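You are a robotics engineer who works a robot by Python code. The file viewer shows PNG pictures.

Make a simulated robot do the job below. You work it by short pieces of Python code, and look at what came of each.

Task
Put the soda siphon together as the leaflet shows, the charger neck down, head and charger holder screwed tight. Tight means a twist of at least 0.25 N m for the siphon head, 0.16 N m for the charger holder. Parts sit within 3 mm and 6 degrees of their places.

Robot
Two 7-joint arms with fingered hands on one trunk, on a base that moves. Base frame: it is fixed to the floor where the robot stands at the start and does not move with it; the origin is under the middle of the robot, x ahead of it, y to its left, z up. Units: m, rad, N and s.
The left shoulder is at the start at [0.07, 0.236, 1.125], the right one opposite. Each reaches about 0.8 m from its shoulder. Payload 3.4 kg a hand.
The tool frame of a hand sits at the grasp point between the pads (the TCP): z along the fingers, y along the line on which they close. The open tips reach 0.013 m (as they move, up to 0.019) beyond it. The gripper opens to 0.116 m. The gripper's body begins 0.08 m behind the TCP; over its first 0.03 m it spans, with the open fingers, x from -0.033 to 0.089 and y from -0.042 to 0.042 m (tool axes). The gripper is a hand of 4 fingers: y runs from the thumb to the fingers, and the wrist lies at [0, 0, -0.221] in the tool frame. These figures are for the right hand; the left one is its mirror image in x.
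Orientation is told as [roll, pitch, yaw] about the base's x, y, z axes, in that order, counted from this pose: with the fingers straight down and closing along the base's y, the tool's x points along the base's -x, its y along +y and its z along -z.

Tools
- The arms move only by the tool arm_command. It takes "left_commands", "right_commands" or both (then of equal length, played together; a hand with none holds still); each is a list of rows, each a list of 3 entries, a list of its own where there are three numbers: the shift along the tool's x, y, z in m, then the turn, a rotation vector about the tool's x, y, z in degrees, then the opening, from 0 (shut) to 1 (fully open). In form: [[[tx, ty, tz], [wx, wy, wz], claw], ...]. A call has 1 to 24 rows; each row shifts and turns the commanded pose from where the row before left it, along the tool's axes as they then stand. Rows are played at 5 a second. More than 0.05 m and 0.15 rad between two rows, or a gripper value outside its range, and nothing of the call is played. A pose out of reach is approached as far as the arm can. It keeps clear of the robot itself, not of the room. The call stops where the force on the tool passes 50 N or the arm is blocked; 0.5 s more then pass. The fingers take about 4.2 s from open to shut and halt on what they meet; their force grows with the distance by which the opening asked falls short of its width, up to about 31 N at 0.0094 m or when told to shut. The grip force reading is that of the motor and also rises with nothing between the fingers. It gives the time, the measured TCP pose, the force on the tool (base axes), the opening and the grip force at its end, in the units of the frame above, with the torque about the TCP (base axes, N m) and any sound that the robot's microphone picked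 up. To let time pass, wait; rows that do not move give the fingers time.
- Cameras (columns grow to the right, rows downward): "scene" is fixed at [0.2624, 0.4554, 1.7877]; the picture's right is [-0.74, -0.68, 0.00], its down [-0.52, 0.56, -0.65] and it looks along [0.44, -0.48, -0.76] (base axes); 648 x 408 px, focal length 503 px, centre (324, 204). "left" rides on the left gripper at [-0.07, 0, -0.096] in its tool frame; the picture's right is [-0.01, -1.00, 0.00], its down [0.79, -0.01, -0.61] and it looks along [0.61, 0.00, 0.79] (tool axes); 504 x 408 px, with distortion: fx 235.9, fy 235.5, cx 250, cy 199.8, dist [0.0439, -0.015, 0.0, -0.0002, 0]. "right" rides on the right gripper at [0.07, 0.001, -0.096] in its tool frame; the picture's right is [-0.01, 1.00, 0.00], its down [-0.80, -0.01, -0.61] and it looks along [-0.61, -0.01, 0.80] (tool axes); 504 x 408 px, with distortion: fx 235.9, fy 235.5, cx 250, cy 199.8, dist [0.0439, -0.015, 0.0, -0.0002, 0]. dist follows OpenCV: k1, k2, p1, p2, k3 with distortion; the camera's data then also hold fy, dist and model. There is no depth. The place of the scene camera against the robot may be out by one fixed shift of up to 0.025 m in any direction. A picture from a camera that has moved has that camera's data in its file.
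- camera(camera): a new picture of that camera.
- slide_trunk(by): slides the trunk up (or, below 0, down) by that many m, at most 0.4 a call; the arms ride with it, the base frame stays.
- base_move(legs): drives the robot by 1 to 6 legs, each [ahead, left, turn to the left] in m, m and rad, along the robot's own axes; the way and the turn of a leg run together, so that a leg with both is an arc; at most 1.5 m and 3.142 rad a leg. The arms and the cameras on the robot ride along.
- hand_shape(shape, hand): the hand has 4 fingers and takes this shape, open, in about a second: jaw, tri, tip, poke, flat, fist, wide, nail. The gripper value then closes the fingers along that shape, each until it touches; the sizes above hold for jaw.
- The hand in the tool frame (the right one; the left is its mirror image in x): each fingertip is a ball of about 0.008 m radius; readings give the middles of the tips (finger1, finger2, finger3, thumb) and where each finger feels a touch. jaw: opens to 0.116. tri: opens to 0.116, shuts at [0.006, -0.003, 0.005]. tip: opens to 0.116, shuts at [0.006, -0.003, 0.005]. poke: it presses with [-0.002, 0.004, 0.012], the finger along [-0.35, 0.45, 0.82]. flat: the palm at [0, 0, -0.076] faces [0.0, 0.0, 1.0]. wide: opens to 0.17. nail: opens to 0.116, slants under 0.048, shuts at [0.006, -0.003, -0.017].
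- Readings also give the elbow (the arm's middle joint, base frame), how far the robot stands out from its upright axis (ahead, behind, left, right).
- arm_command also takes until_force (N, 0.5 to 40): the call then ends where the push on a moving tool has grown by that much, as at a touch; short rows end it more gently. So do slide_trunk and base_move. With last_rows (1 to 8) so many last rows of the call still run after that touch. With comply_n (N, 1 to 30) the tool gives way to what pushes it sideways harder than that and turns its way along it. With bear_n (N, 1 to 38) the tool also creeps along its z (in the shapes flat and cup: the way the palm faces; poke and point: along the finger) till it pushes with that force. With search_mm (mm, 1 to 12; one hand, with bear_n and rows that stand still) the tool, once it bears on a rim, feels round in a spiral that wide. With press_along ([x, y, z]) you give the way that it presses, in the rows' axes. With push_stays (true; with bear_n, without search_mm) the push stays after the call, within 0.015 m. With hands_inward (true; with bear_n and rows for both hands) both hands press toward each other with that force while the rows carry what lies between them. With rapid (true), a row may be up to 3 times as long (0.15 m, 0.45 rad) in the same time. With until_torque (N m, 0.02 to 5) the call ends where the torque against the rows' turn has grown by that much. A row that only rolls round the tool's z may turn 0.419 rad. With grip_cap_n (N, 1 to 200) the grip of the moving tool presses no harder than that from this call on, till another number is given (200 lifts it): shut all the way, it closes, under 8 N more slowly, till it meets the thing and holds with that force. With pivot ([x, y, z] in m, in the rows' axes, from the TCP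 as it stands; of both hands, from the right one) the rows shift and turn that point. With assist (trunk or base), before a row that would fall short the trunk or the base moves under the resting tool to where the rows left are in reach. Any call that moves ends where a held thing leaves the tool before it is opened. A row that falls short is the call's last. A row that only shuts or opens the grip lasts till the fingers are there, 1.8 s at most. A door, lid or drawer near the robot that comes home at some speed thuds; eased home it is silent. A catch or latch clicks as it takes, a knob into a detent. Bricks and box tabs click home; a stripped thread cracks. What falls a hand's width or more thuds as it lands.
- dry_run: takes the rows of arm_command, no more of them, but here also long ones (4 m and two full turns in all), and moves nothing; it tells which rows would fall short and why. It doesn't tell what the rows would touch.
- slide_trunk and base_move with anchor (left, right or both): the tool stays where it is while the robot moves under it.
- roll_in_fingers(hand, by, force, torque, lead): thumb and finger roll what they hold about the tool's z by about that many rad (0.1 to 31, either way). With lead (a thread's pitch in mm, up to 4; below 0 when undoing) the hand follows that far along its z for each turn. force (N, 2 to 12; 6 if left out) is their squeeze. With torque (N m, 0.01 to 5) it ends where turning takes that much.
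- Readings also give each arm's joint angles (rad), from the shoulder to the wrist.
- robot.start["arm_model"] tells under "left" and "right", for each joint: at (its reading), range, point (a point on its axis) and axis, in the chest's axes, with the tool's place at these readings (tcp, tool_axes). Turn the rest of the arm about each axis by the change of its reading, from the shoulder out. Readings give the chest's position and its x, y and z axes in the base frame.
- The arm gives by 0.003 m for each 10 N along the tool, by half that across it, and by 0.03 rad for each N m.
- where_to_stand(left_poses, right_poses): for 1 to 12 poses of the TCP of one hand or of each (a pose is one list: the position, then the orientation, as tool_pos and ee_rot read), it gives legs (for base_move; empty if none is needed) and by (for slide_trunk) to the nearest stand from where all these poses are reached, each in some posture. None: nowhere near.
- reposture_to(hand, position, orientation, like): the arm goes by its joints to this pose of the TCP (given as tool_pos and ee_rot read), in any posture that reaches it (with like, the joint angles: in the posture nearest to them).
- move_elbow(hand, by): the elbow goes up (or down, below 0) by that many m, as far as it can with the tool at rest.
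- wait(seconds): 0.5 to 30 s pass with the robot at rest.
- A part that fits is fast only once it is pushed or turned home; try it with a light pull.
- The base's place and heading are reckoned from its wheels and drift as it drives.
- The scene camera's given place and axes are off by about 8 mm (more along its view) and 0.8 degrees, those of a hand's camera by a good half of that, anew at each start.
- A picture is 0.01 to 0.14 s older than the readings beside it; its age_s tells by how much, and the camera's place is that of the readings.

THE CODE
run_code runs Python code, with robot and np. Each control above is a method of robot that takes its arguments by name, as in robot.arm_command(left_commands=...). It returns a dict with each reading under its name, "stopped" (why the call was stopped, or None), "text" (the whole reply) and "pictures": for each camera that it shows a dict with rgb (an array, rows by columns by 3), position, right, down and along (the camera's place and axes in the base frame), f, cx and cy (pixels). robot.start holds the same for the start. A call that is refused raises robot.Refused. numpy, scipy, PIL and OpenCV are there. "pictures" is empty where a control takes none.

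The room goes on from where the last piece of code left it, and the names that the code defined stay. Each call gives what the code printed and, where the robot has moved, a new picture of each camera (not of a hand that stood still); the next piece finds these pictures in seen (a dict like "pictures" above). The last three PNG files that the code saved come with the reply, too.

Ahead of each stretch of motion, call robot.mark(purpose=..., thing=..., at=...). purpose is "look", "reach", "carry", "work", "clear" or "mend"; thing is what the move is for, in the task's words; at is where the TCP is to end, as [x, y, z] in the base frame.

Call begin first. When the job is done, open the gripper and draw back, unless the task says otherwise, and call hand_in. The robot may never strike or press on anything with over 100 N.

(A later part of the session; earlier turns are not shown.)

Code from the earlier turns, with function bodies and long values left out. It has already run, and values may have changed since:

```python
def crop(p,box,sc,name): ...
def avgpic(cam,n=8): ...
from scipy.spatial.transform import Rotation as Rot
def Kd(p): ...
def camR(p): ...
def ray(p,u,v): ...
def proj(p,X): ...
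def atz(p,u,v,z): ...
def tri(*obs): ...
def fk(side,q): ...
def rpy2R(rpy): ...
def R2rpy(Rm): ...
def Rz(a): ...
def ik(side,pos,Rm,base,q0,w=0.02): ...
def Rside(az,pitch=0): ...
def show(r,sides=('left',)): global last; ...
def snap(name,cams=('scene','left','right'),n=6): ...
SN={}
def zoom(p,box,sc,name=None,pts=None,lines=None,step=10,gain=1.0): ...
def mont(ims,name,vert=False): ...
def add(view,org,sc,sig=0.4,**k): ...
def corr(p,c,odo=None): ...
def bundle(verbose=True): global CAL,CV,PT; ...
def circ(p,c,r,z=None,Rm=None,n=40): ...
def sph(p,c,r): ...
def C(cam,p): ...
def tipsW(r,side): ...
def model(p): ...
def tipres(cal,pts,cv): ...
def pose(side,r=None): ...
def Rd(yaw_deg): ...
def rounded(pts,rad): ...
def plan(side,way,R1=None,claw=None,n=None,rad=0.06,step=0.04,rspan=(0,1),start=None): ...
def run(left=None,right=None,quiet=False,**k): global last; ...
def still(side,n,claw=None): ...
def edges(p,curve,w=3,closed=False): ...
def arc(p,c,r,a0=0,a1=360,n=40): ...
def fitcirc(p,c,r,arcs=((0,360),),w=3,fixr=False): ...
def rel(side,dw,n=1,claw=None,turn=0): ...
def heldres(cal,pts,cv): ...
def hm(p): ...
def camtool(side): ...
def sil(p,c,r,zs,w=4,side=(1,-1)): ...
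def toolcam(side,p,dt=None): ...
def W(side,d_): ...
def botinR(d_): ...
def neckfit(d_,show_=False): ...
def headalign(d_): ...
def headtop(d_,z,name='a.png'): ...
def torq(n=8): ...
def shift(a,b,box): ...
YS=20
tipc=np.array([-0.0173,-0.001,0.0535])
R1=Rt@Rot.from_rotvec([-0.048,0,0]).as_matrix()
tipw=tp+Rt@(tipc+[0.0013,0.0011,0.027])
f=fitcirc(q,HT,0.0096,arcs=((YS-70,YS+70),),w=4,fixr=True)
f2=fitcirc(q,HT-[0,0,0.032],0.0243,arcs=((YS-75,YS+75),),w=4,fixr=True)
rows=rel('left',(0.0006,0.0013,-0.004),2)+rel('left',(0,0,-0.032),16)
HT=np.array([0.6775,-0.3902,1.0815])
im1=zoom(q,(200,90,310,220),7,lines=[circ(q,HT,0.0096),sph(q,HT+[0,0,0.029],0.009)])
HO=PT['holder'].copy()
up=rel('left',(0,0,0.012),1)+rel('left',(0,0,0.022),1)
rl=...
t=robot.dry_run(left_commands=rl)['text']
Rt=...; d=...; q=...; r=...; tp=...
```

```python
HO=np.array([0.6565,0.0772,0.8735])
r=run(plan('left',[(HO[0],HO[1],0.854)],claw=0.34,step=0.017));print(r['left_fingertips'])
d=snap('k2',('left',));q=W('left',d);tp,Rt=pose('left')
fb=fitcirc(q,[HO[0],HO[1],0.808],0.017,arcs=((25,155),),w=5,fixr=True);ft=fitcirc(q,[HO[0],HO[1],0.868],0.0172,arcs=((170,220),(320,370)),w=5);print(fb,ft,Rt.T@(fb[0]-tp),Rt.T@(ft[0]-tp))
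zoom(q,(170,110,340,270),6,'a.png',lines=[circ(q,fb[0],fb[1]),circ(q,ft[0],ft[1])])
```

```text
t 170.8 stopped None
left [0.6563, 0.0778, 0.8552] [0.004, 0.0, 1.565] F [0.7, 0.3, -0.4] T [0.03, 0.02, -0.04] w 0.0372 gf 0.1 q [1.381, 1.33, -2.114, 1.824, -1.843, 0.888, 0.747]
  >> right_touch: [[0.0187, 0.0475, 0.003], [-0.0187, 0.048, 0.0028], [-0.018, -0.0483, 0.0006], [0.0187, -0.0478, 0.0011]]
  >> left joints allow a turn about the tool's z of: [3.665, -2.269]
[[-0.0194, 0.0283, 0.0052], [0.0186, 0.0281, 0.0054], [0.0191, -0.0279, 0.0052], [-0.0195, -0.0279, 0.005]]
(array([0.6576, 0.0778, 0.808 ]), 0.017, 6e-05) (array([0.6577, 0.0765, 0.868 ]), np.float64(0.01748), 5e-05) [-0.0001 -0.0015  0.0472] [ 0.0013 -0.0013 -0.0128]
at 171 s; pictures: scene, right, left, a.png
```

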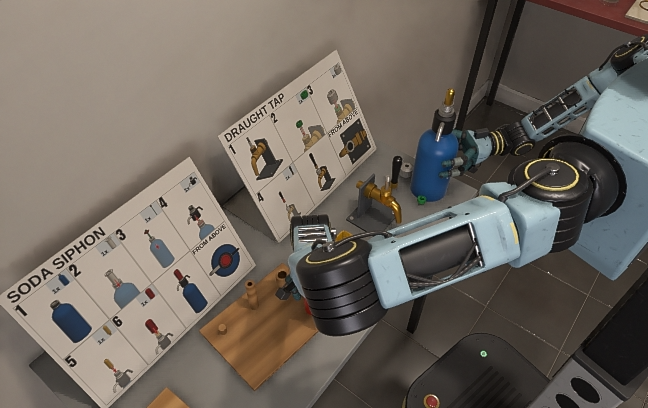

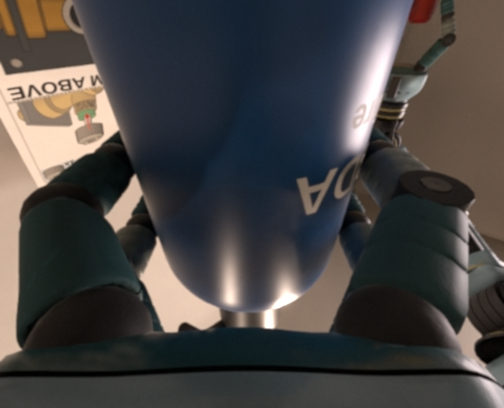

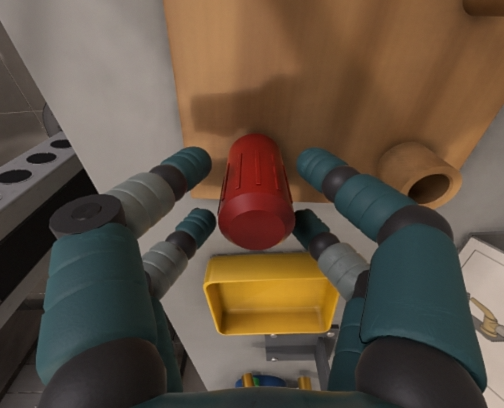

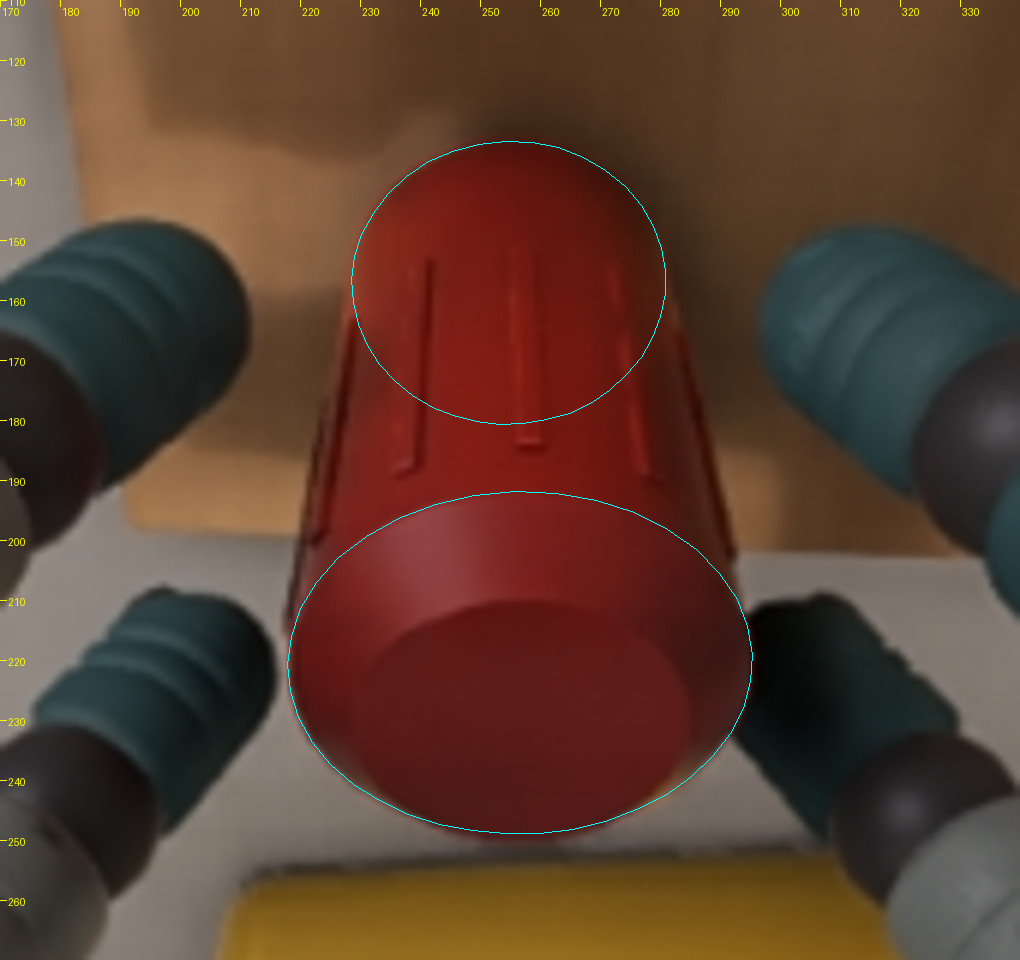

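```python
r=run([[[0,-0.0006,0],[0,0,0],0.26]]+still('left',2,0.0),grip_cap_n=16);print(r['left_fingertips'])
d=snap('k3',('left',))
def holderT(d_,zb=0.0472,name='a.png',extra=None):
    q=toolcam('left',d_['left'])
    fb=fitcirc(q,[0,-0.0005,zb],0.017,arcs=((150,210),),w=4,fixr=True)
    ft=fitcirc(q,[0.0005,-0.0005,zb-0.0612],0.0172,arcs=((-80,-35),(35,80)),w=4,fixr=True);print('holder bottom',fb,'top',ft)
    zoom(q,(170,70,340,270),5,name,lines=[circ(q,fb[0],fb[1]),circ(q,ft[0],ft[1])]+(extra or []),gain=1.3);return fb[0],ft[0]
holderT(SN['k2']);holderT(d)
```

```text
t 172.5 stopped None
left [0.6567, 0.0763, 0.8543] [0.004, 0.0, 1.567] F [0.0, -0.2, 0.2] T [0.01, -0.01, -0.02] w 0.01 gf 11.3 q [1.381, 1.326, -2.112, 1.82, -1.841, 0.887, 0.749]
  >> left_mean force: [0.02, -0.57, 0.15]
  >> left_touch: [[-0.0159, 0.0084, 0.0046], [0.0142, 0.0093, 0.0047], [0.0139, -0.0077, 0.0045], [-0.0153, -0.0082, 0.0042]]
  >> right_mean force: [-0.13, -1.27, 0.05]
  >> right_touch: [[0.0193, 0.048, 0.003], [-0.0192, 0.0471, 0.0026], [-0.0191, -0.0475, 0.0007], [0.018, -0.0489, 0.0008]]
  >> left joints allow a turn about the tool's z of: [3.665, -2.269]
[[-0.0184, 0.0123, 0.0054], [0.0193, 0.0126, 0.0038], [0.0187, -0.0106, 0.0047], [-0.019, -0.0104, 0.0044]]
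holder bottom (array([-0.0001, -0.0015,  0.0472]), 0.017, 6e-05) top (array([ 0.    , -0.0012, -0.014 ]), 0.0172, 7e-05)
holder bottom (array([ 0.0005, -0.0005,  0.0472]), 0.017, 7e-05) top (array([ 0.0021,  0.0006, -0.014 ]), 0.0172, 9e-05)
at 173 s; pictures: scene, right, left, a.png
```

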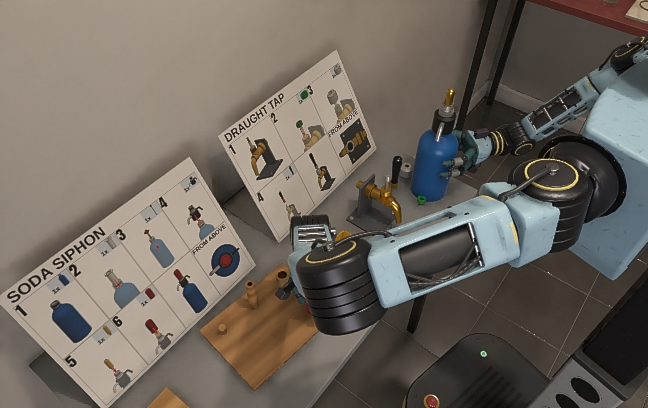

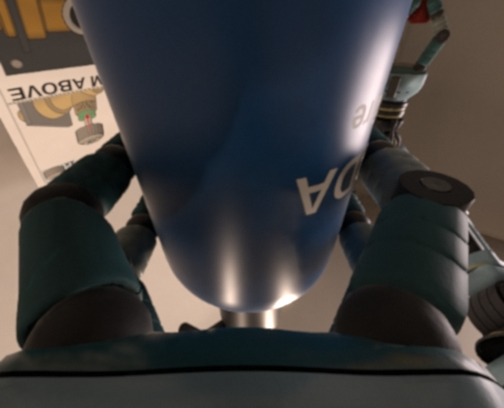

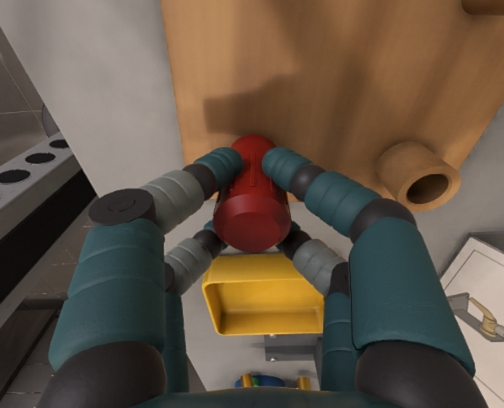

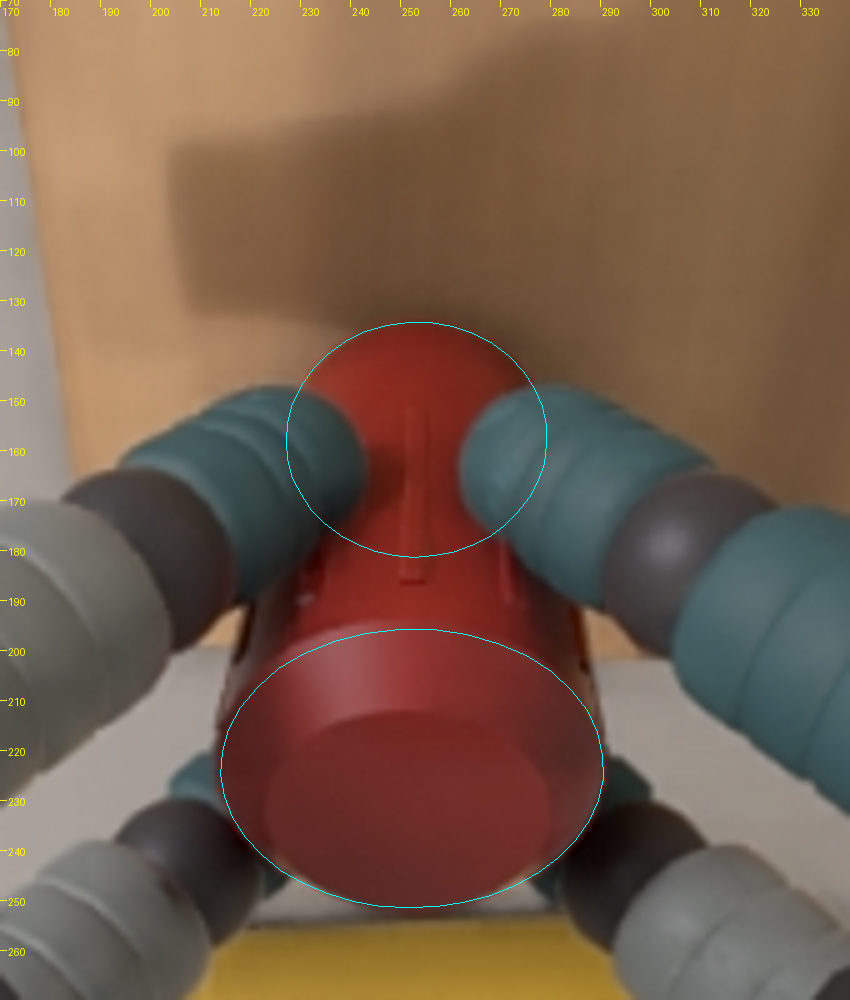

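```python
tp,Rt=pose('left');YK=166
up=[[[0,0,-0.008],[0,0,0],0.0],[[0,0,-0.016],[0,0,0],0.0]]
rl=up+plan('left',[tp+[0,0,0.25],(0.70,-0.2,1.20),(HT[0],HT[1],1.188)],Rd(YK),rad=[0.17,0.13],step=0.042,rspan=(0.12,1),start=(tp+[0,0,0.024],Rt))
t=robot.dry_run(left_commands=rl)['text'];print(len(rl),t)
if t.startswith('every'):
    robot.mark(purpose='carry',thing='charger holder',at=[HT[0],HT[1],1.12])
    r=run(rl);print(r['left_fingertips'])
    d=snap('k4');q=W('left',d);tp,Rt=pose('left')
    f2=fitcirc(q,HT-[0,0,0.0755],0.0243,arcs=((YK-35,YK+75),),w=6,fixr=True);print('head bottom',f2,Rt.T@(f2[0]-tp))
    f3=fitcirc(q,[f2[0][0],f2[0][1],HT[2]-0.0175],0.0165,arcs=((YK-100,YK+100),),w=3,fixr=True);print('collar',f3,Rt.T@(f3[0]-tp))
    hb,ht=holderT(d,0.0465,extra=[circ(q,f2[0],f2[1]),circ(q,f3[0],f3[1])])
    zoom(q,(210,70,300,160),10,'b.png',lines=[circ(q,f2[0],0.0125,HT[2])])
```

```text
21 every row is in reach
left fingertips at the last pose, as now bent (base frame): [[0.656, -0.397, 1.184], [0.693, -0.406, 1.185], [0.699, -0.383, 1.185], [0.662, -0.374, 1.185]]
t 178.0 stopped None
left [0.6771, -0.3896, 1.1905] [-0.005, 0.001, 2.894] F [0.2, 0.0, 0.2] T [-0.04, 0.0, -0.02] w 0.0111 gf 11.0 q [1.925, 0.005, -1.676, 1.271, -1.208, 1.583, 2.723]
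  >> left_touch: [[-0.0147, 0.0095, 0.0045], [0.0135, 0.009, 0.0038], [0.0141, -0.0082, 0.0046], [-0.0151, -0.0083, 0.0034]]
  >> right_touch: [[0.019, 0.0478, 0.0028], [-0.0188, 0.048, 0.0028], [-0.0183, -0.0476, 0.0011], [0.0177, -0.0487, 0.0007]]
  >> left joints allow a turn about the tool's z of: [5.76, -0.349]
[[-0.0191, 0.0131, 0.0038], [0.0192, 0.0117, 0.0041], [0.0187, -0.0106, 0.0047], [-0.019, -0.0104, 0.0044]]
head bottom (array([ 0.6768, -0.3902,  1.006 ]), 0.0243, 9e-05) [-0.0003  0.0016  0.1845]
collar (array([ 0.6759, -0.3898,  1.064 ]), 0.0165, 0.00031) [-0.0013  0.0011  0.1265]
holder bottom (array([0.0003, 0.0001, 0.0465]), 0.017, 0.00011) top (array([ 0.0018,  0.0001, -0.0147]), 0.0172, 6e-05)
at 178 s; pictures: scene, right, left, a.png, b.png
```

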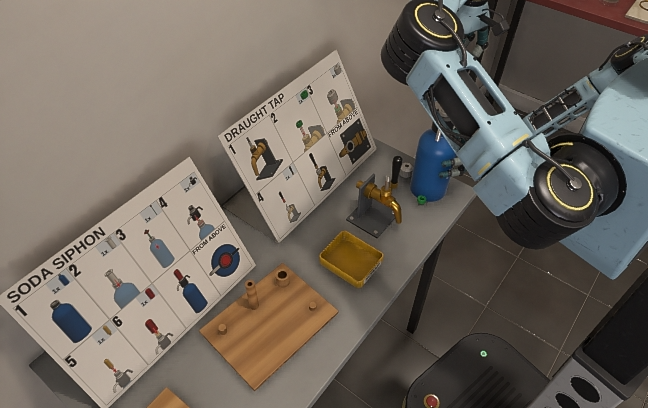

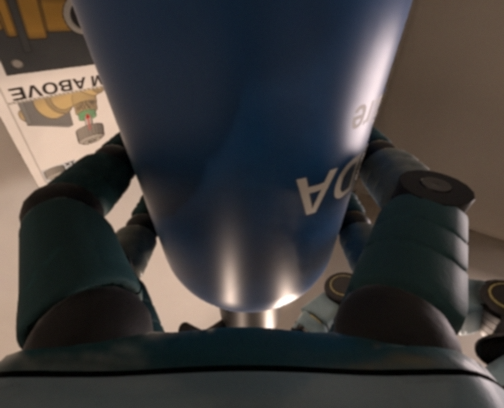

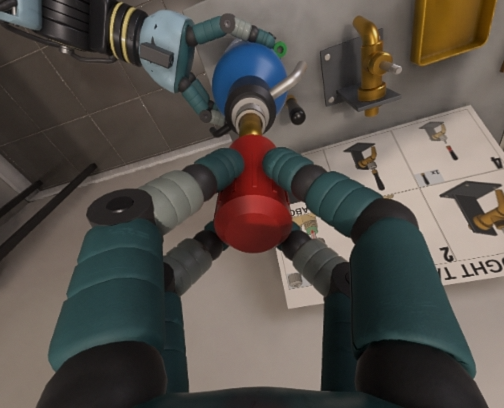

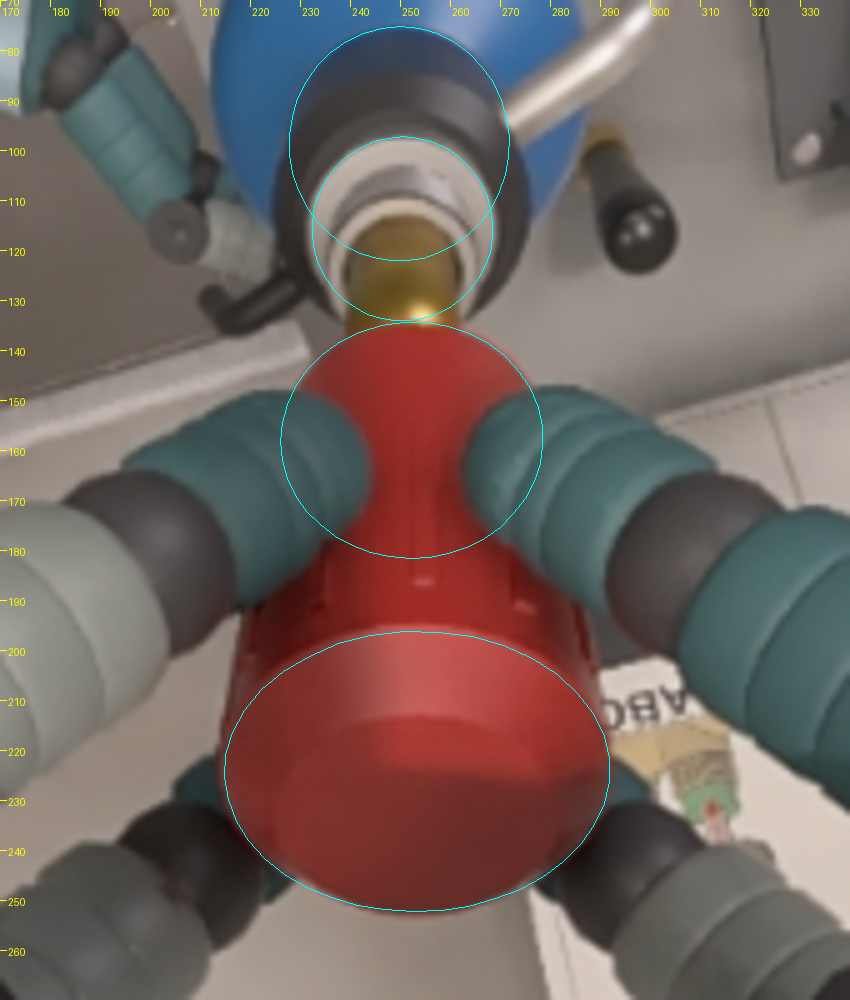

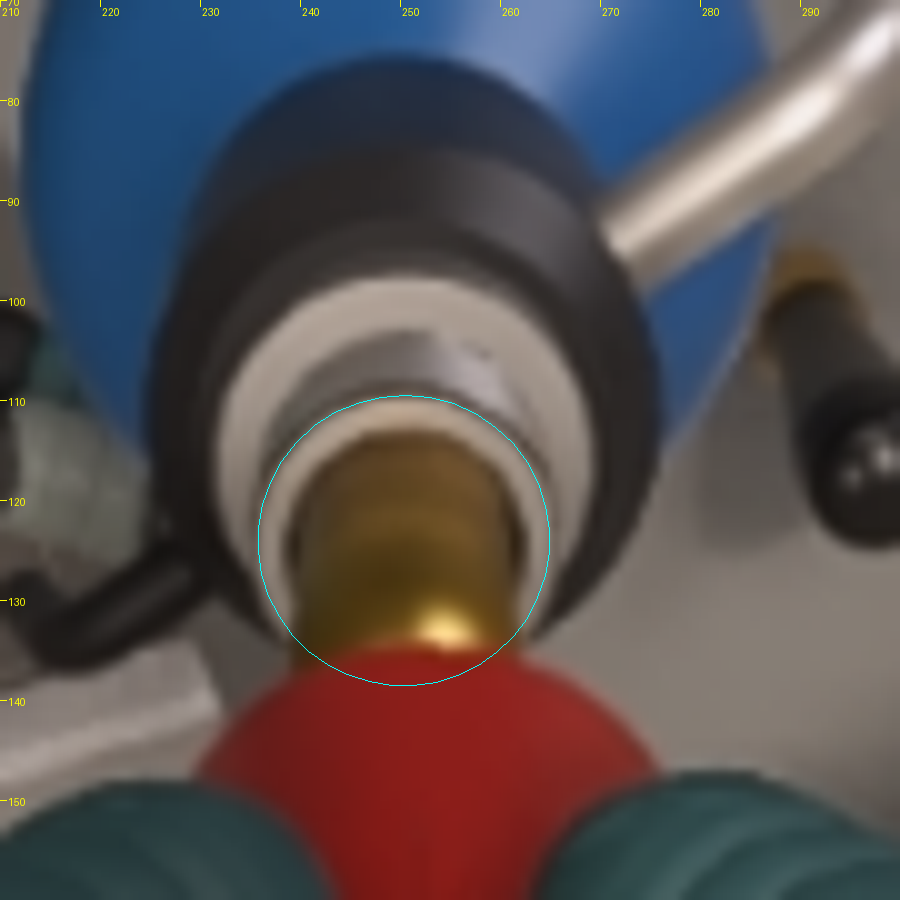

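```python
r=run(plan('left',[tp+[-0.0003,0,-0.058]],step=0.012))
def kalign(d_):
    q=W('left',d_);tp,Rt=pose('left',d_['r']);yk=np.degrees(d_['r']['left_ee_rot'][2])
    f2=fitcirc(q,HT-[0,0,0.0755],0.0243,arcs=((yk-35,yk+75),),w=5,fixr=True)
    hb,ht=holderT(d_,0.0465,extra=[circ(q,f2[0],f2[1]),circ(q,f2[0],0.0165,HT[2]-0.0185)])
    hw=tp+Rt@hb;print('head',f2,'holder bottom',hw,'diff',(f2[0]-hw)[:2]);return (f2[0]-hw)[:2]
d=snap('k5',('left',));dd=kalign(d)
```

```text
t 179.9 stopped None
left [0.6769, -0.3898, 1.1317] [-0.005, 0.001, 2.894] F [1.2, 0.1, -0.3] T [0.02, 0.01, 0.0] w 0.0111 gf 11.1 q [1.841, 0.014, -1.744, 1.332, -1.272, 1.477, 2.754]
  >> left_touch: [[-0.0146, 0.0094, 0.0045], [0.0147, 0.0091, 0.0038], [0.0144, -0.007, 0.0035], [-0.0152, -0.0077, 0.0042]]
  >> right_touch: [[0.0195, 0.0486, 0.003], [-0.0193, 0.049, 0.0038], [-0.0195, -0.0473, 0.0003], [0.0179, -0.0488, 0.0007]]
  >> left joints allow a turn about the tool's z of: [5.76, -0.524]
holder bottom (array([0.0003, 0.    , 0.0465]), 0.017, 6e-05) top (array([ 0.0018,  0.0002, -0.0147]), 0.0172, 0.00011)
head (array([ 0.6775, -0.3905,  1.006 ]), 0.0243, 8e-05) holder bottom [ 0.6773 -0.3897  1.0852] diff [ 0.0002 -0.0008]
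at 180 s; pictures: scene, right, left, a.png
```

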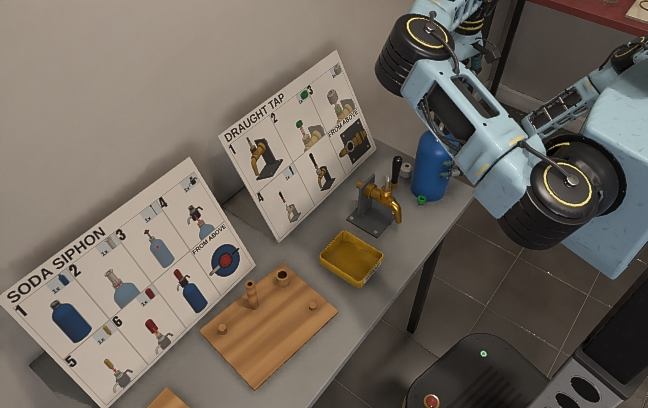

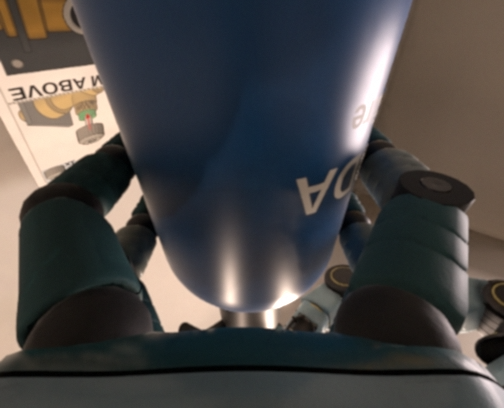

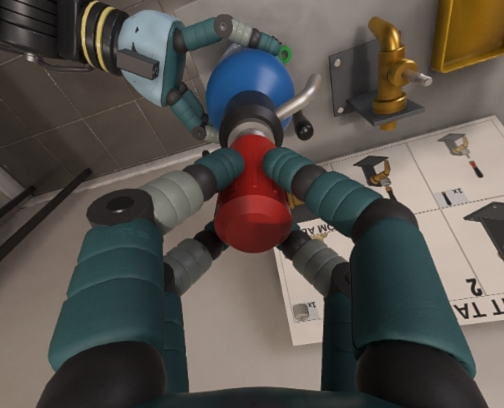

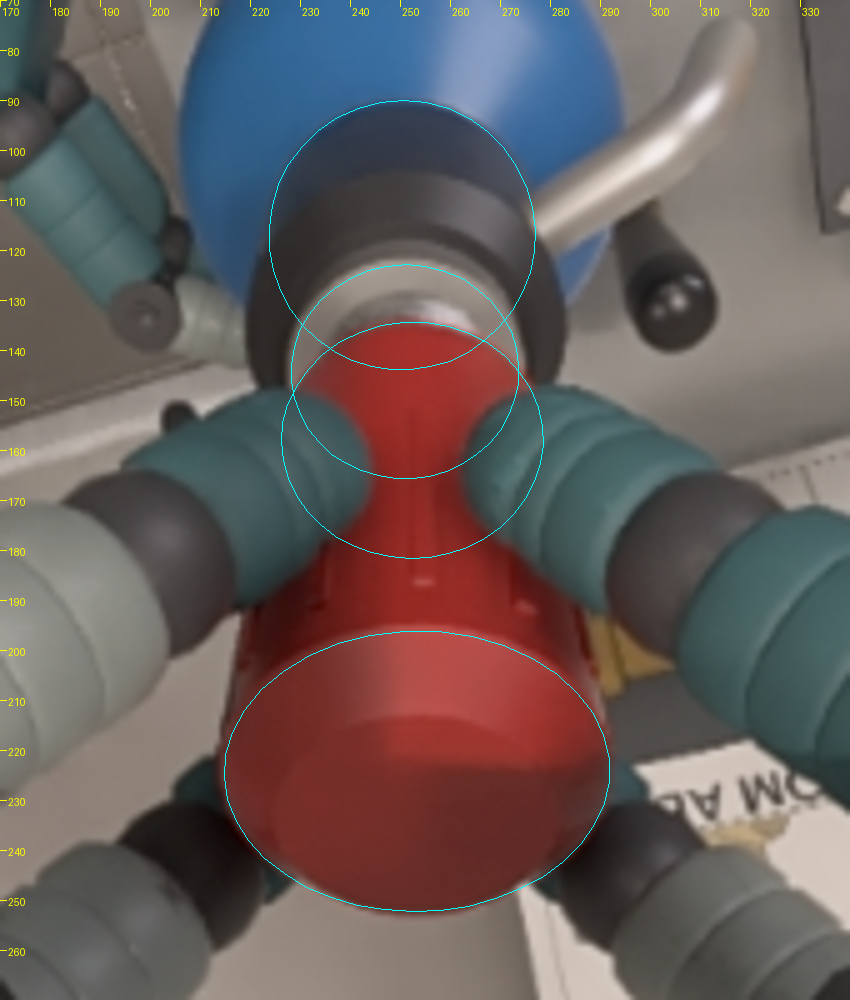

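```python
r=run(rel('left',(0,-0.0004,-0.003),2)+[[[0,0,0.0013],[0,0,0],0.0]]*15,until_force=3.5)
d=snap('k6',('left',));dd=kalign(d)
```

```text
t 183.6 stopped stopped in row 16 (left hand): the force on the tool changed by as much as was asked; the commanded pose now lies on the row's line, as far along as the tool got
left [0.6782, -0.3901, 1.1134] [-0.005, -0.001, 2.895] F [1.8, -1.0, -1.9] T [-0.04, 0.05, 0.0] w 0.0113 gf 16.1 q [1.813, 0.012, -1.766, 1.339, -1.293, 1.445, 2.761]
  >> left_touch: [[-0.0146, 0.0088, 0.0035], [0.0136, 0.0084, 0.0038], [0.0146, -0.0081, 0.0041], [-0.0145, -0.0082, 0.0031]]
  >> right_touch: [[0.0196, 0.0481, 0.0036], [-0.019, 0.048, 0.0031], [-0.0188, -0.0481, 0.0004], [0.0182, -0.0485, 0.0004]]
  >> left joints allow a turn about the tool's z of: [5.76, -0.175]
  >> stopped in row 16 (left hand): the force on the tool changed by as much as was asked; the commanded pose now lies on the row's line, as far along as the tool got
holder bottom (array([0.0006, 0.0003, 0.0465]), 0.017, 6e-05) top (array([ 0.0022,  0.0002, -0.0147]), 0.0172, 0.0001)
head (array([ 0.678 , -0.3902,  1.006 ]), 0.0243, 7e-05) holder bottom [ 0.6787 -0.3903  1.0669] diff [-0.0007  0.0001]
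at 184 s; pictures: scene, right, left, a.png
```

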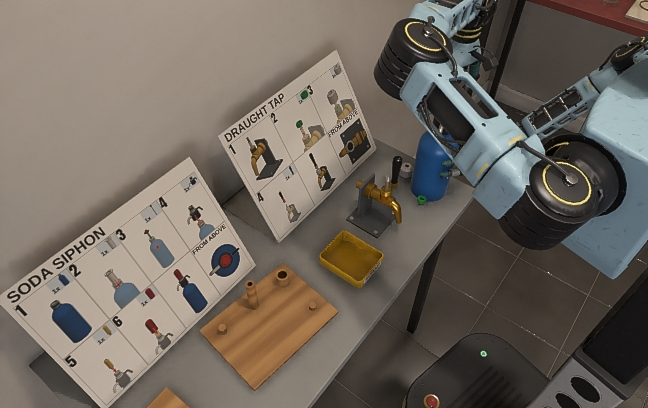

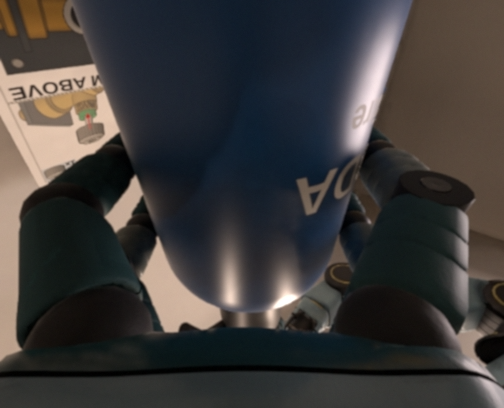

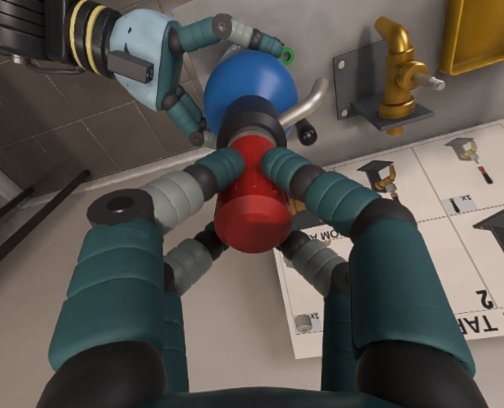

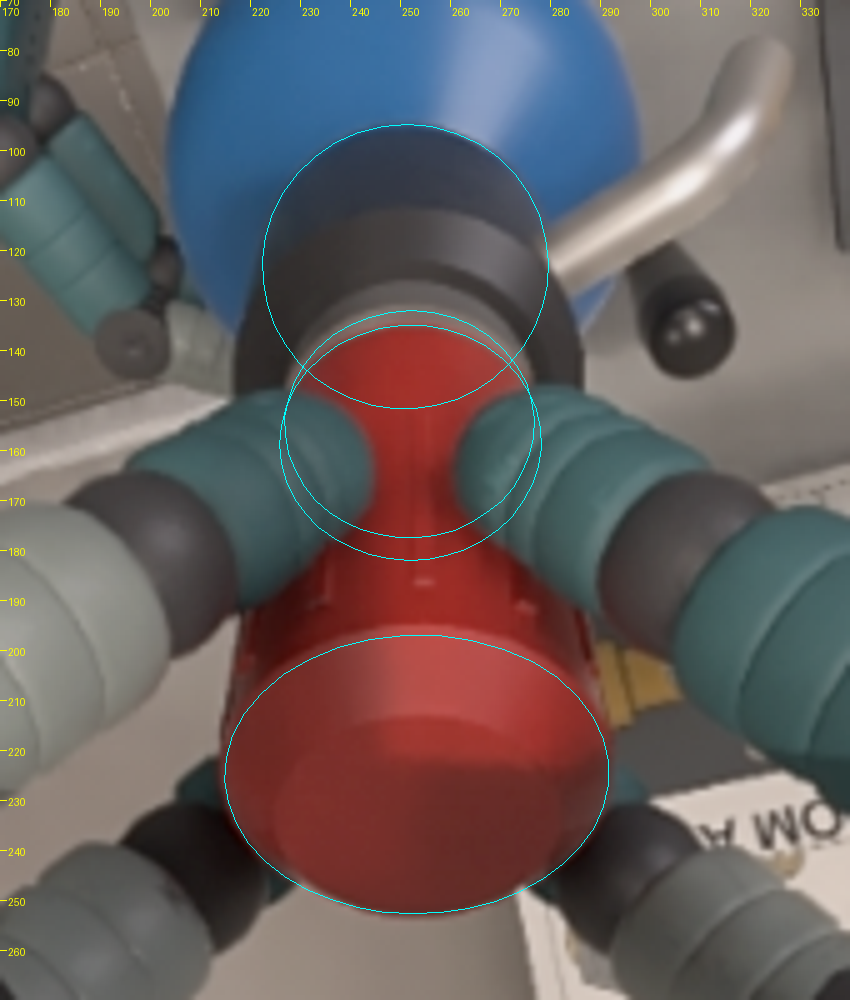

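```python
robot.mark(purpose='work',thing='charger holder',at=[0.678,-0.390,1.109])
c=0.0;PIV=[0.0007,0.0002,0]
r=run([[[0,0,0],[0,0,8.4],c]]*24,bear_n=4,until_torque=0.10,pivot=PIV);show(r,('right',))
if not r['stopped'] and np.hypot(*r['left_ft_force'][:2])<7:
    r=run([[[0,0,0],[0,0,8.2],c]]*15,bear_n=4,until_torque=0.10,pivot=PIV);show(r,('right',))
d=snap('k7',('left',));dd=kalign(d)
```

```text
t 188.9 stopped None
left [0.6774, -0.3907, 1.1111] [0.006, 0.004, -0.617] F [-1.9, -0.8, 3.2] T [-0.02, -0.01, 0.02] w 0.0106 gf 15.9 q [1.681, 0.023, -1.613, 1.33, -1.459, 1.562, -0.733]
  >> left_touch: [[-0.0151, 0.0093, 0.0044], [0.014, 0.008, 0.0029], [0.0142, -0.0089, 0.0036], [-0.0152, -0.0081, 0.0023]]
  >> right_touch: [[0.0184, 0.0482, 0.0036], [-0.0185, 0.0482, 0.0031], [-0.0192, -0.0474, 0.0006], [0.0195, -0.048, 0.0016]]
  >> left joints allow a turn about the tool's z of: [2.269, -3.84]
t 188.9 stopped None
right [0.6772, -0.3919, 0.9254] [-0.825, -1.567, 1.819] F [1.0, 0.6, 0.4] T [-0.02, 0.0, -0.04] w 0.0979 gf 24.6 q [0.853, 0.801, -1.873, 1.403, 0.747, 0.857, -1.379]
t 192.4 stopped None
left [0.6776, -0.3907, 1.1114] [0.003, 0.001, -2.765] F [1.1, -0.3, 2.4] T [-0.04, 0.01, 0.04] w 0.0107 gf 15.5 q [1.641, 0.03, -1.566, 1.342, -1.51, 1.59, -2.876]
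  >> left_touch: [[-0.0147, 0.0093, 0.0046], [0.0138, 0.0075, 0.0029], [0.0146, -0.0092, 0.004], [-0.0155, -0.0072, 0.0032]]
  >> right_touch: [[0.019, 0.0488, 0.0029], [-0.0184, 0.0475, 0.0022], [-0.0193, -0.0483, 0.0012], [0.0191, -0.0477, 0.0005]]
  >> left joints allow a turn about the tool's z of: [0.0, -5.934]
t 192.4 stopped None
right [0.6769, -0.3921, 0.9253] [-1.253, -1.569, 2.246] F [-1.0, 0.2, 0.3] T [0.01, -0.06, -0.05] w 0.098 gf 24.7 q [0.852, 0.805, -1.871, 1.407, 0.747, 0.857, -1.381]
holder bottom (array([ 0.0003, -0.    ,  0.0465]), 0.017, 0.00012) top (array([ 0.0023, -0.0001, -0.0147]), 0.0172, 0.00012)
head (array([ 0.6773, -0.3911,  1.006 ]), 0.0243, 7e-05) holder bottom [ 0.678  -0.3907  1.0649] diff [-0.0007 -0.0005]
at 192 s; pictures: scene, right, left, a.png
```

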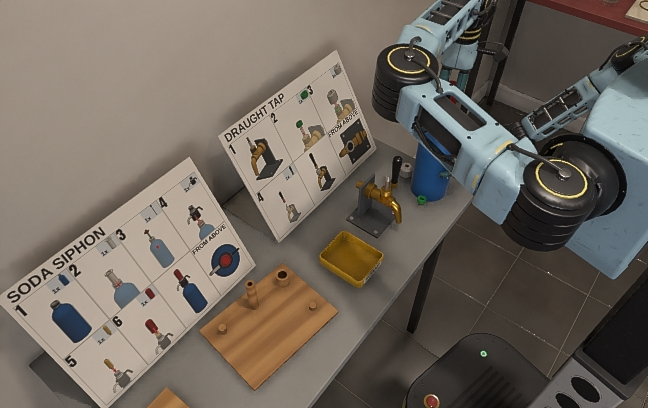

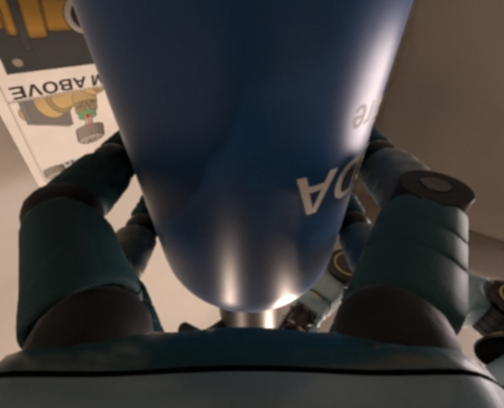

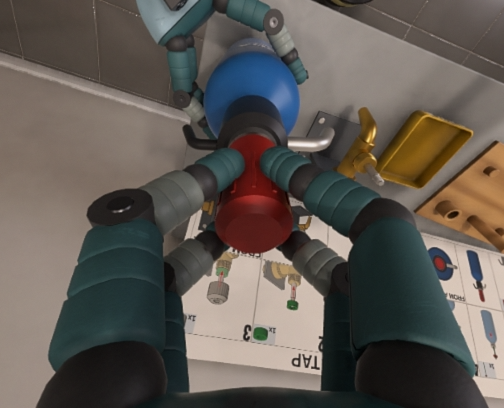

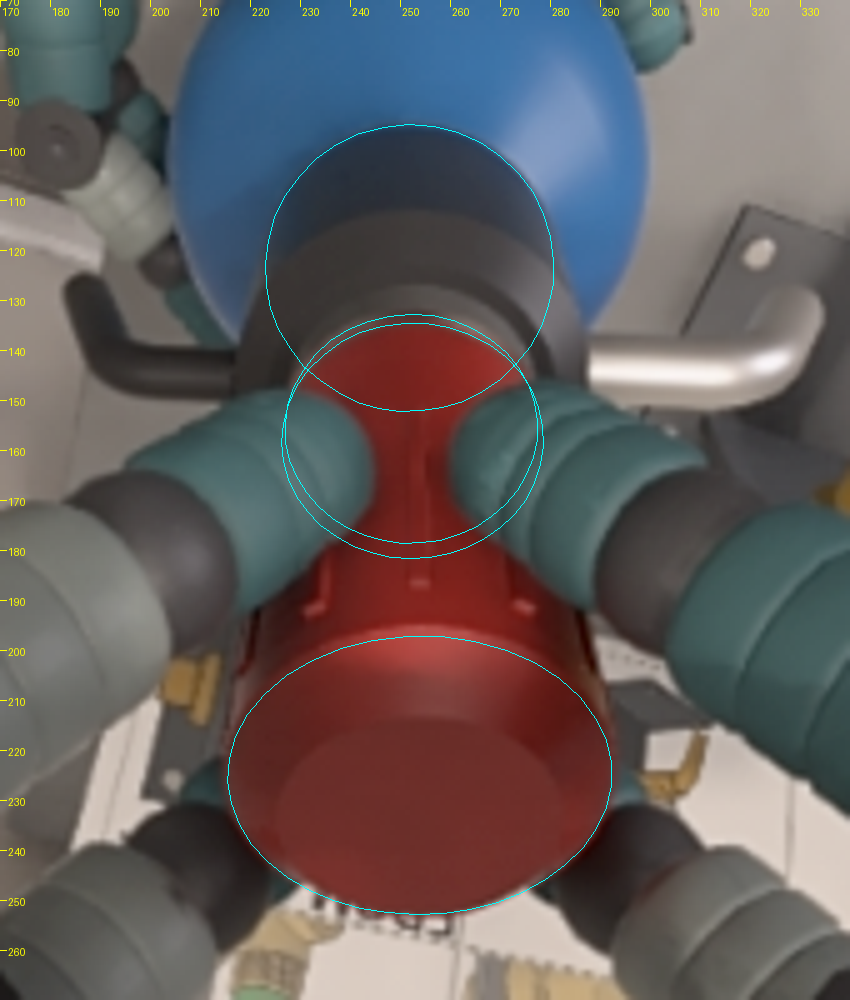

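```python
def rewind(deg,o=0.31):
    n=int(np.ceil((deg-20)/23));st=(deg-20)/n
    r=run([[[0,0,0],[0,0,0],o],[[0,0,0],[0,0,-10],o]]+[[[0,0,0],[0,0,-st],o]]*n+[[[0,0,0],[0,0,-10],o]])
    if r['stopped']: return r
    r=run(still('left',3,0.0),grip_cap_n=16);print(r['left_fingertips']);return r
r=rewind(320)
d=snap('k8',('left',));dd=kalign(d)
if not r['stopped'] and np.linalg.norm(r['left_mean force'])<5:
    r=run([[[0,0,0],[0,0,7],c]]*24,bear_n=4,until_torque=0.10);show(r,('right',))
    if not r['stopped'] and np.hypot(*r['left_ft_force'][:2])<7 and r['left_wrist_torque'][2]<0.1:
        r=run([[[0,0,0],[0,0,7],c]]*21,bear_n=4,until_torque=0.10);show(r,('right',))
d=snap('k9',('left',));dd=kalign(d)
```

```text
t 197.0 stopped None
left [0.6781, -0.3902, 1.1102] [-0.004, 0.0, 2.818] F [0.3, -0.4, 0.6] T [0.01, -0.03, 0.01] w 0.0356 gf 0.1 q [1.777, 0.016, -1.733, 1.339, -1.337, 1.468, 2.691]
  >> right_touch: [[0.0196, 0.0477, 0.0028], [-0.0184, 0.0478, 0.0037], [-0.0193, -0.0483, 0.0019], [0.0181, -0.048, 0.0006]]
  >> left joints allow a turn about the tool's z of: [5.585, -0.349]
t 200.2 stopped None
left [0.677, -0.3907, 1.1083] [-0.006, 0.0, 2.814] F [0.9, 0.7, -0.5] T [-0.02, -0.04, -0.01] w 0.0067 gf 16.2 q [1.777, 0.017, -1.733, 1.342, -1.34, 1.468, 2.69]
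  >> left_mean force: [0.45, 0.35, 0.03]
  >> left_touch: [[-0.0143, 0.009, 0.003], [0.014, 0.0094, 0.0036], [0.0144, -0.0077, 0.0044], [-0.0154, -0.0047, 0.0036]]
  >> right_mean force: [-0.65, 0.24, 0.1]
  >> right_touch: [[0.0185, 0.0478, 0.0032], [-0.0191, 0.0481, 0.0033], [-0.0189, -0.0479, 0.0009], [0.0181, -0.0472, 0.0008]]
  >> left joints allow a turn about the tool's z of: [5.585, -0.349]
[[-0.0196, 0.0112, 0.0034], [0.0189, 0.011, 0.0036], [0.0187, -0.0115, 0.0036], [-0.0195, -0.0085, 0.0044]]
holder bottom (array([0.0022, 0.0007, 0.0465]), 0.017, 6e-05) top (array([ 0.0051, -0.0003, -0.0147]), 0.0172, 0.00014)
head (array([ 0.677 , -0.3914,  1.006 ]), 0.0243, 7e-05) holder bottom [ 0.6789 -0.3918  1.0618] diff [-0.0019  0.0004]
t 205.5 stopped None
left [0.6765, -0.3914, 1.1084] [0.001, 0.003, -0.108] F [1.7, -0.8, 3.7] T [0.01, 0.0, 0.03] w 0.0068 gf 16.3 q [1.676, 0.024, -1.62, 1.335, -1.459, 1.552, -0.223]
  >> left_touch: [[-0.0141, 0.0082, 0.0039], [0.0137, 0.009, 0.0042], [0.0135, -0.0084, 0.005], [-0.0158, -0.0051, 0.0036]]
  >> right_touch: [[0.0192, 0.0476, 0.0032], [-0.0186, 0.0486, 0.003], [-0.0188, -0.0487, 0.001], [0.0175, -0.0474, 0.0009]]
  >> left joints allow a turn about the tool's z of: [2.618, -3.316]
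t 205.5 stopped None
right [0.6767, -0.392, 0.9252] [0.024, -1.568, 0.971] F [-1.5, 0.8, 1.2] T [0.0, 0.0, 0.0] w 0.0977 gf 25.0 q [0.852, 0.803, -1.873, 1.405, 0.747, 0.857, -1.379]
t 210.2 stopped None
left [0.6772, -0.3902, 1.1063] [0.003, 0.003, -2.678] F [2.1, -1.7, 3.9] T [-0.02, 0.02, 0.01] w 0.0064 gf 16.1 q [1.632, 0.031, -1.569, 1.347, -1.52, 1.585, -2.782]
  >> left_touch: [[-0.0141, 0.0093, 0.0038], [0.0143, 0.0091, 0.0047], [0.0132, -0.0082, 0.0038], [-0.0156, -0.0053, 0.0026]]
  >> right_touch: [[0.0193, 0.048, 0.0033], [-0.0187, 0.0481, 0.0026], [-0.0186, -0.0484, 0.0009], [0.0188, -0.0478, 0.0008]]
  >> left joints allow a turn about the tool's z of: [0.175, -5.76]
t 210.2 stopped None
right [0.6768, -0.392, 0.9254] [-1.105, -1.569, 2.101] F [-1.1, 0.8, -0.5] T [0.01, -0.03, -0.03] w 0.0977 gf 25.1 q [0.852, 0.803, -1.873, 1.405, 0.747, 0.857, -1.381]
holder bottom (array([ 0.0019, -0.0001,  0.0465]), 0.017, 0.0) top (array([ 0.0052, -0.001 , -0.0147]), 0.0172, 0.00011)
head (array([ 0.6774, -0.3906,  1.006 ]), 0.0243, 7e-05) holder bottom [ 0.6791 -0.3893  1.0598] diff [-0.0017 -0.0013]
at 210 s; pictures: scene, right, left, a.png
```

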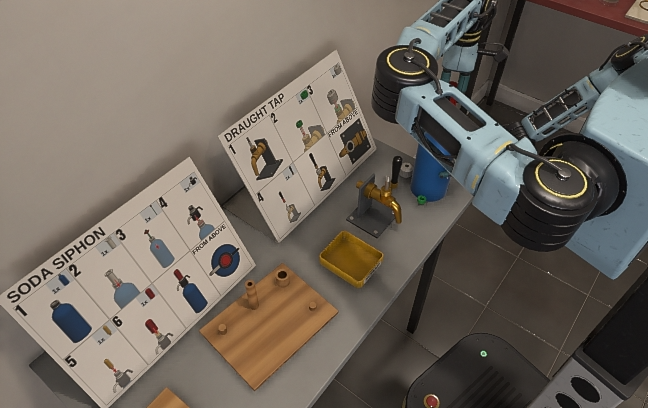

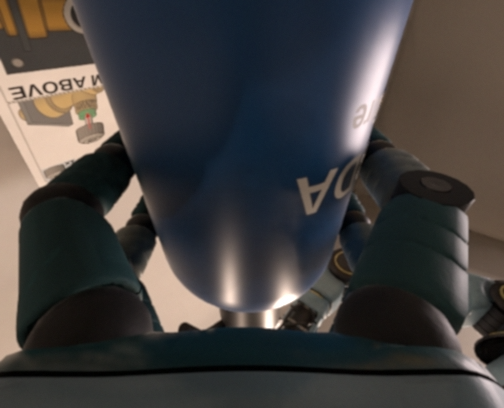

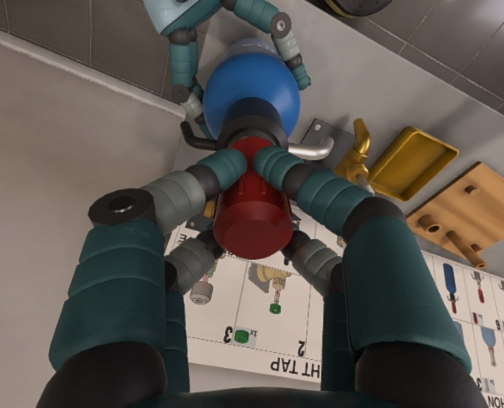

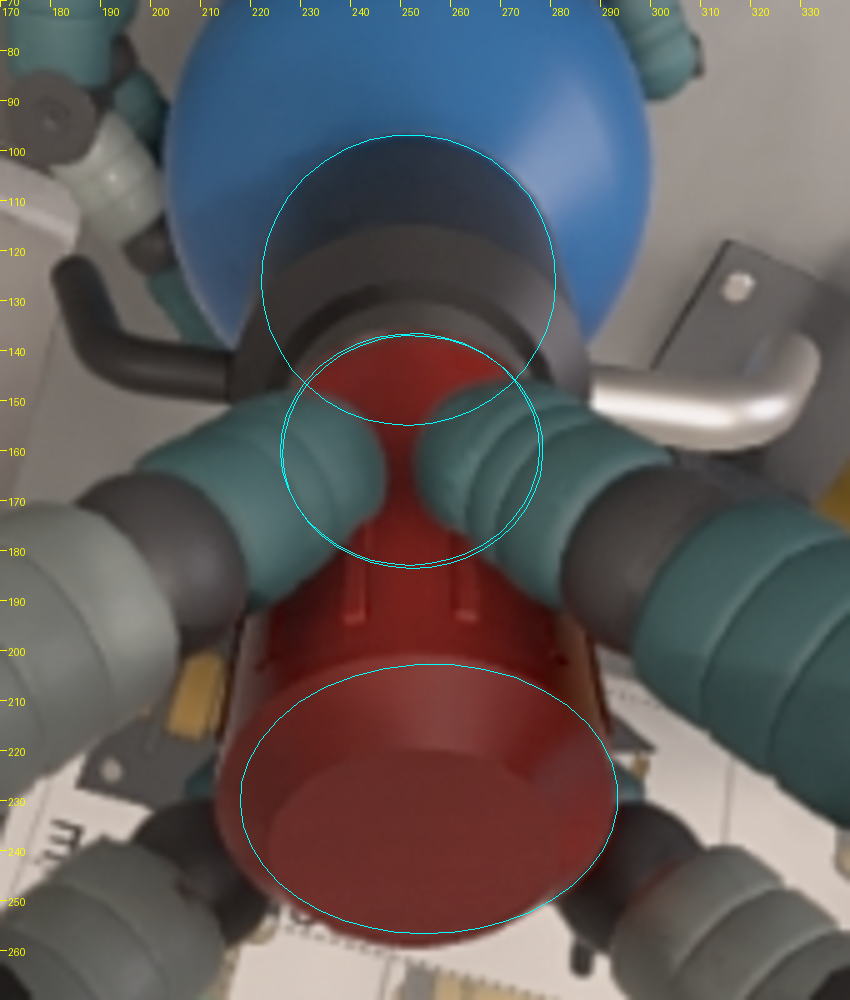

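```python
def rewind(deg,o=0.31,dz=-0.002):
    n=int(np.ceil((deg-18)/23));st=(deg-18)/n
    r=run([[[0,0,0],[0,0,0],o],[[0,0,dz],[0,0,-8],o]]+[[[0,0,0],[0,0,-st],o]]*n+[[[0,0,0],[0,0,-10],o]])
    if r['stopped']: return r
    r=run(still('left',2,0.0),grip_cap_n=16);print(r['left_fingertips']);return r
r=rewind(315)
d=snap('k10',('left',));dd=kalign(d)
if not r['stopped'] and np.linalg.norm(r['left_mean force'])<5:
    r=run([[[0,0,0],[0,0,6],c]]*24,bear_n=4,until_torque=0.09);show(r,('right',))
    if not r['stopped'] and np.hypot(*r['left_ft_force'][:2])<7 and r['left_wrist_torque'][2]<0.09:
        r=run([[[0,0,0],[0,0,6],c]]*24,bear_n=4,until_torque=0.09);show(r,('right',))
d=snap('k11',('left','right'));dd=kalign(d)
```

```text
t 214.6 stopped None
left [0.6769, -0.3897, 1.1064] [0.0, -0.005, 2.82] F [0.1, 0.3, 0.1] T [-0.02, 0.0, -0.04] w 0.0368 gf 0.0 q [1.744, 0.023, -1.703, 1.34, -1.37, 1.485, 2.695]
  >> right_touch: [[0.0181, 0.0481, 0.0026], [-0.0187, 0.0482, 0.003], [-0.0185, -0.0478, 0.001], [0.0184, -0.0478, 0.0015]]
  >> left joints allow a turn about the tool's z of: [5.585, -0.349]
t 217.0 stopped None
left [0.6769, -0.3902, 1.106] [-0.001, -0.004, 2.815] F [-0.8, 0.0, 1.0] T [-0.04, -0.06, 0.02] w 0.0118 gf 13.1 q [1.742, 0.023, -1.705, 1.34, -1.372, 1.485, 2.691]
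  >> left_mean force: [0.2, -0.02, 0.08]
  >> left_touch: [[-0.0138, 0.0086, 0.0025], [0.0153, 0.0101, 0.0036], [0.015, -0.0088, 0.0045], [-0.0144, -0.0086, 0.0028]]
  >> right_mean force: [-0.8, 0.52, 0.09]
  >> right_touch: [[0.0191, 0.0483, 0.003], [-0.0187, 0.0484, 0.0029], [-0.0184, -0.0488, 0.0013], [0.0186, -0.0477, 0.0009]]
  >> left joints allow a turn about the tool's z of: [5.585, -0.349]
[[-0.0193, 0.0106, 0.0026], [0.0187, 0.0132, 0.0036], [0.0198, -0.0126, 0.0043], [-0.0194, -0.01, 0.0026]]
holder bottom (array([-0.001 ,  0.0002,  0.0465]), 0.017, 6e-05) top (array([ 0.0058, -0.001 , -0.0147]), 0.0172, 0.00022)
head (array([ 0.6777, -0.3907,  1.006 ]), 0.0243, 8e-05) holder bottom [ 0.6758 -0.3899  1.0595] diff [ 0.0019 -0.0008]
t 222.3 stopped None
left [0.6776, -0.3904, 1.1049] [-0.001, 0.006, 0.307] F [3.0, -1.0, 4.4] T [-0.05, 0.15, 0.01] w 0.0118 gf 15.8 q [1.667, 0.028, -1.62, 1.335, -1.464, 1.546, 0.188]
  >> left_touch: [[-0.0139, 0.0083, 0.0026], [0.0154, 0.009, 0.0041], [0.0153, -0.0094, 0.0038], [-0.0138, -0.0065, 0.0012]]
  >> right_touch: [[0.0199, 0.0482, 0.0028], [-0.0185, 0.0483, 0.0029], [-0.0193, -0.0479, 0.0013], [0.018, -0.0478, 0.0009]]
  >> left joints allow a turn about the tool's z of: [3.142, -2.793]
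t 222.3 stopped None
right [0.6767, -0.3921, 0.9252] [-0.347, -1.569, 1.344] F [-2.7, 0.9, 0.2] T [0.0, 0.03, -0.05] w 0.0976 gf 24.9 q [0.852, 0.803, -1.873, 1.403, 0.747, 0.857, -1.379]
t 227.7 stopped None
left [0.6764, -0.3907, 1.1036] [-0.003, 0.003, -2.204] F [0.9, -1.2, 4.4] T [0.12, -0.05, 0.02] w 0.0118 gf 15.7 q [1.627, 0.026, -1.574, 1.339, -1.517, 1.583, -2.313]
  >> left_touch: [[-0.0145, 0.0082, 0.0034], [0.0149, 0.0092, 0.0043], [0.0153, -0.0086, 0.0039], [-0.0142, -0.0057, 0.0012]]
  >> right_touch: [[0.0185, 0.0478, 0.0037], [-0.0196, 0.048, 0.0022], [-0.019, -0.0478, 0.0018], [0.0181, -0.048, 0.0009]]
  >> left joints allow a turn about the tool's z of: [0.524, -5.236]
t 227.7 stopped None
right [0.6769, -0.3918, 0.9253] [-0.405, -1.569, 1.401] F [-1.0, 1.9, 0.4] T [-0.01, 0.03, -0.07] w 0.0976 gf 24.6 q [0.852, 0.803, -1.873, 1.405, 0.747, 0.855, -1.381]
holder bottom (array([-0.0002,  0.0001,  0.0465]), 0.017, 6e-05) top (array([ 0.0039,  0.0009, -0.0147]), 0.0172, 0.00012)
head (array([ 0.677 , -0.3898,  1.006 ]), 0.0243, 7e-05) holder bottom [ 0.6763 -0.3907  1.0571] diff [0.0008 0.0009]
at 228 s; pictures: scene, right, left, a.png
```

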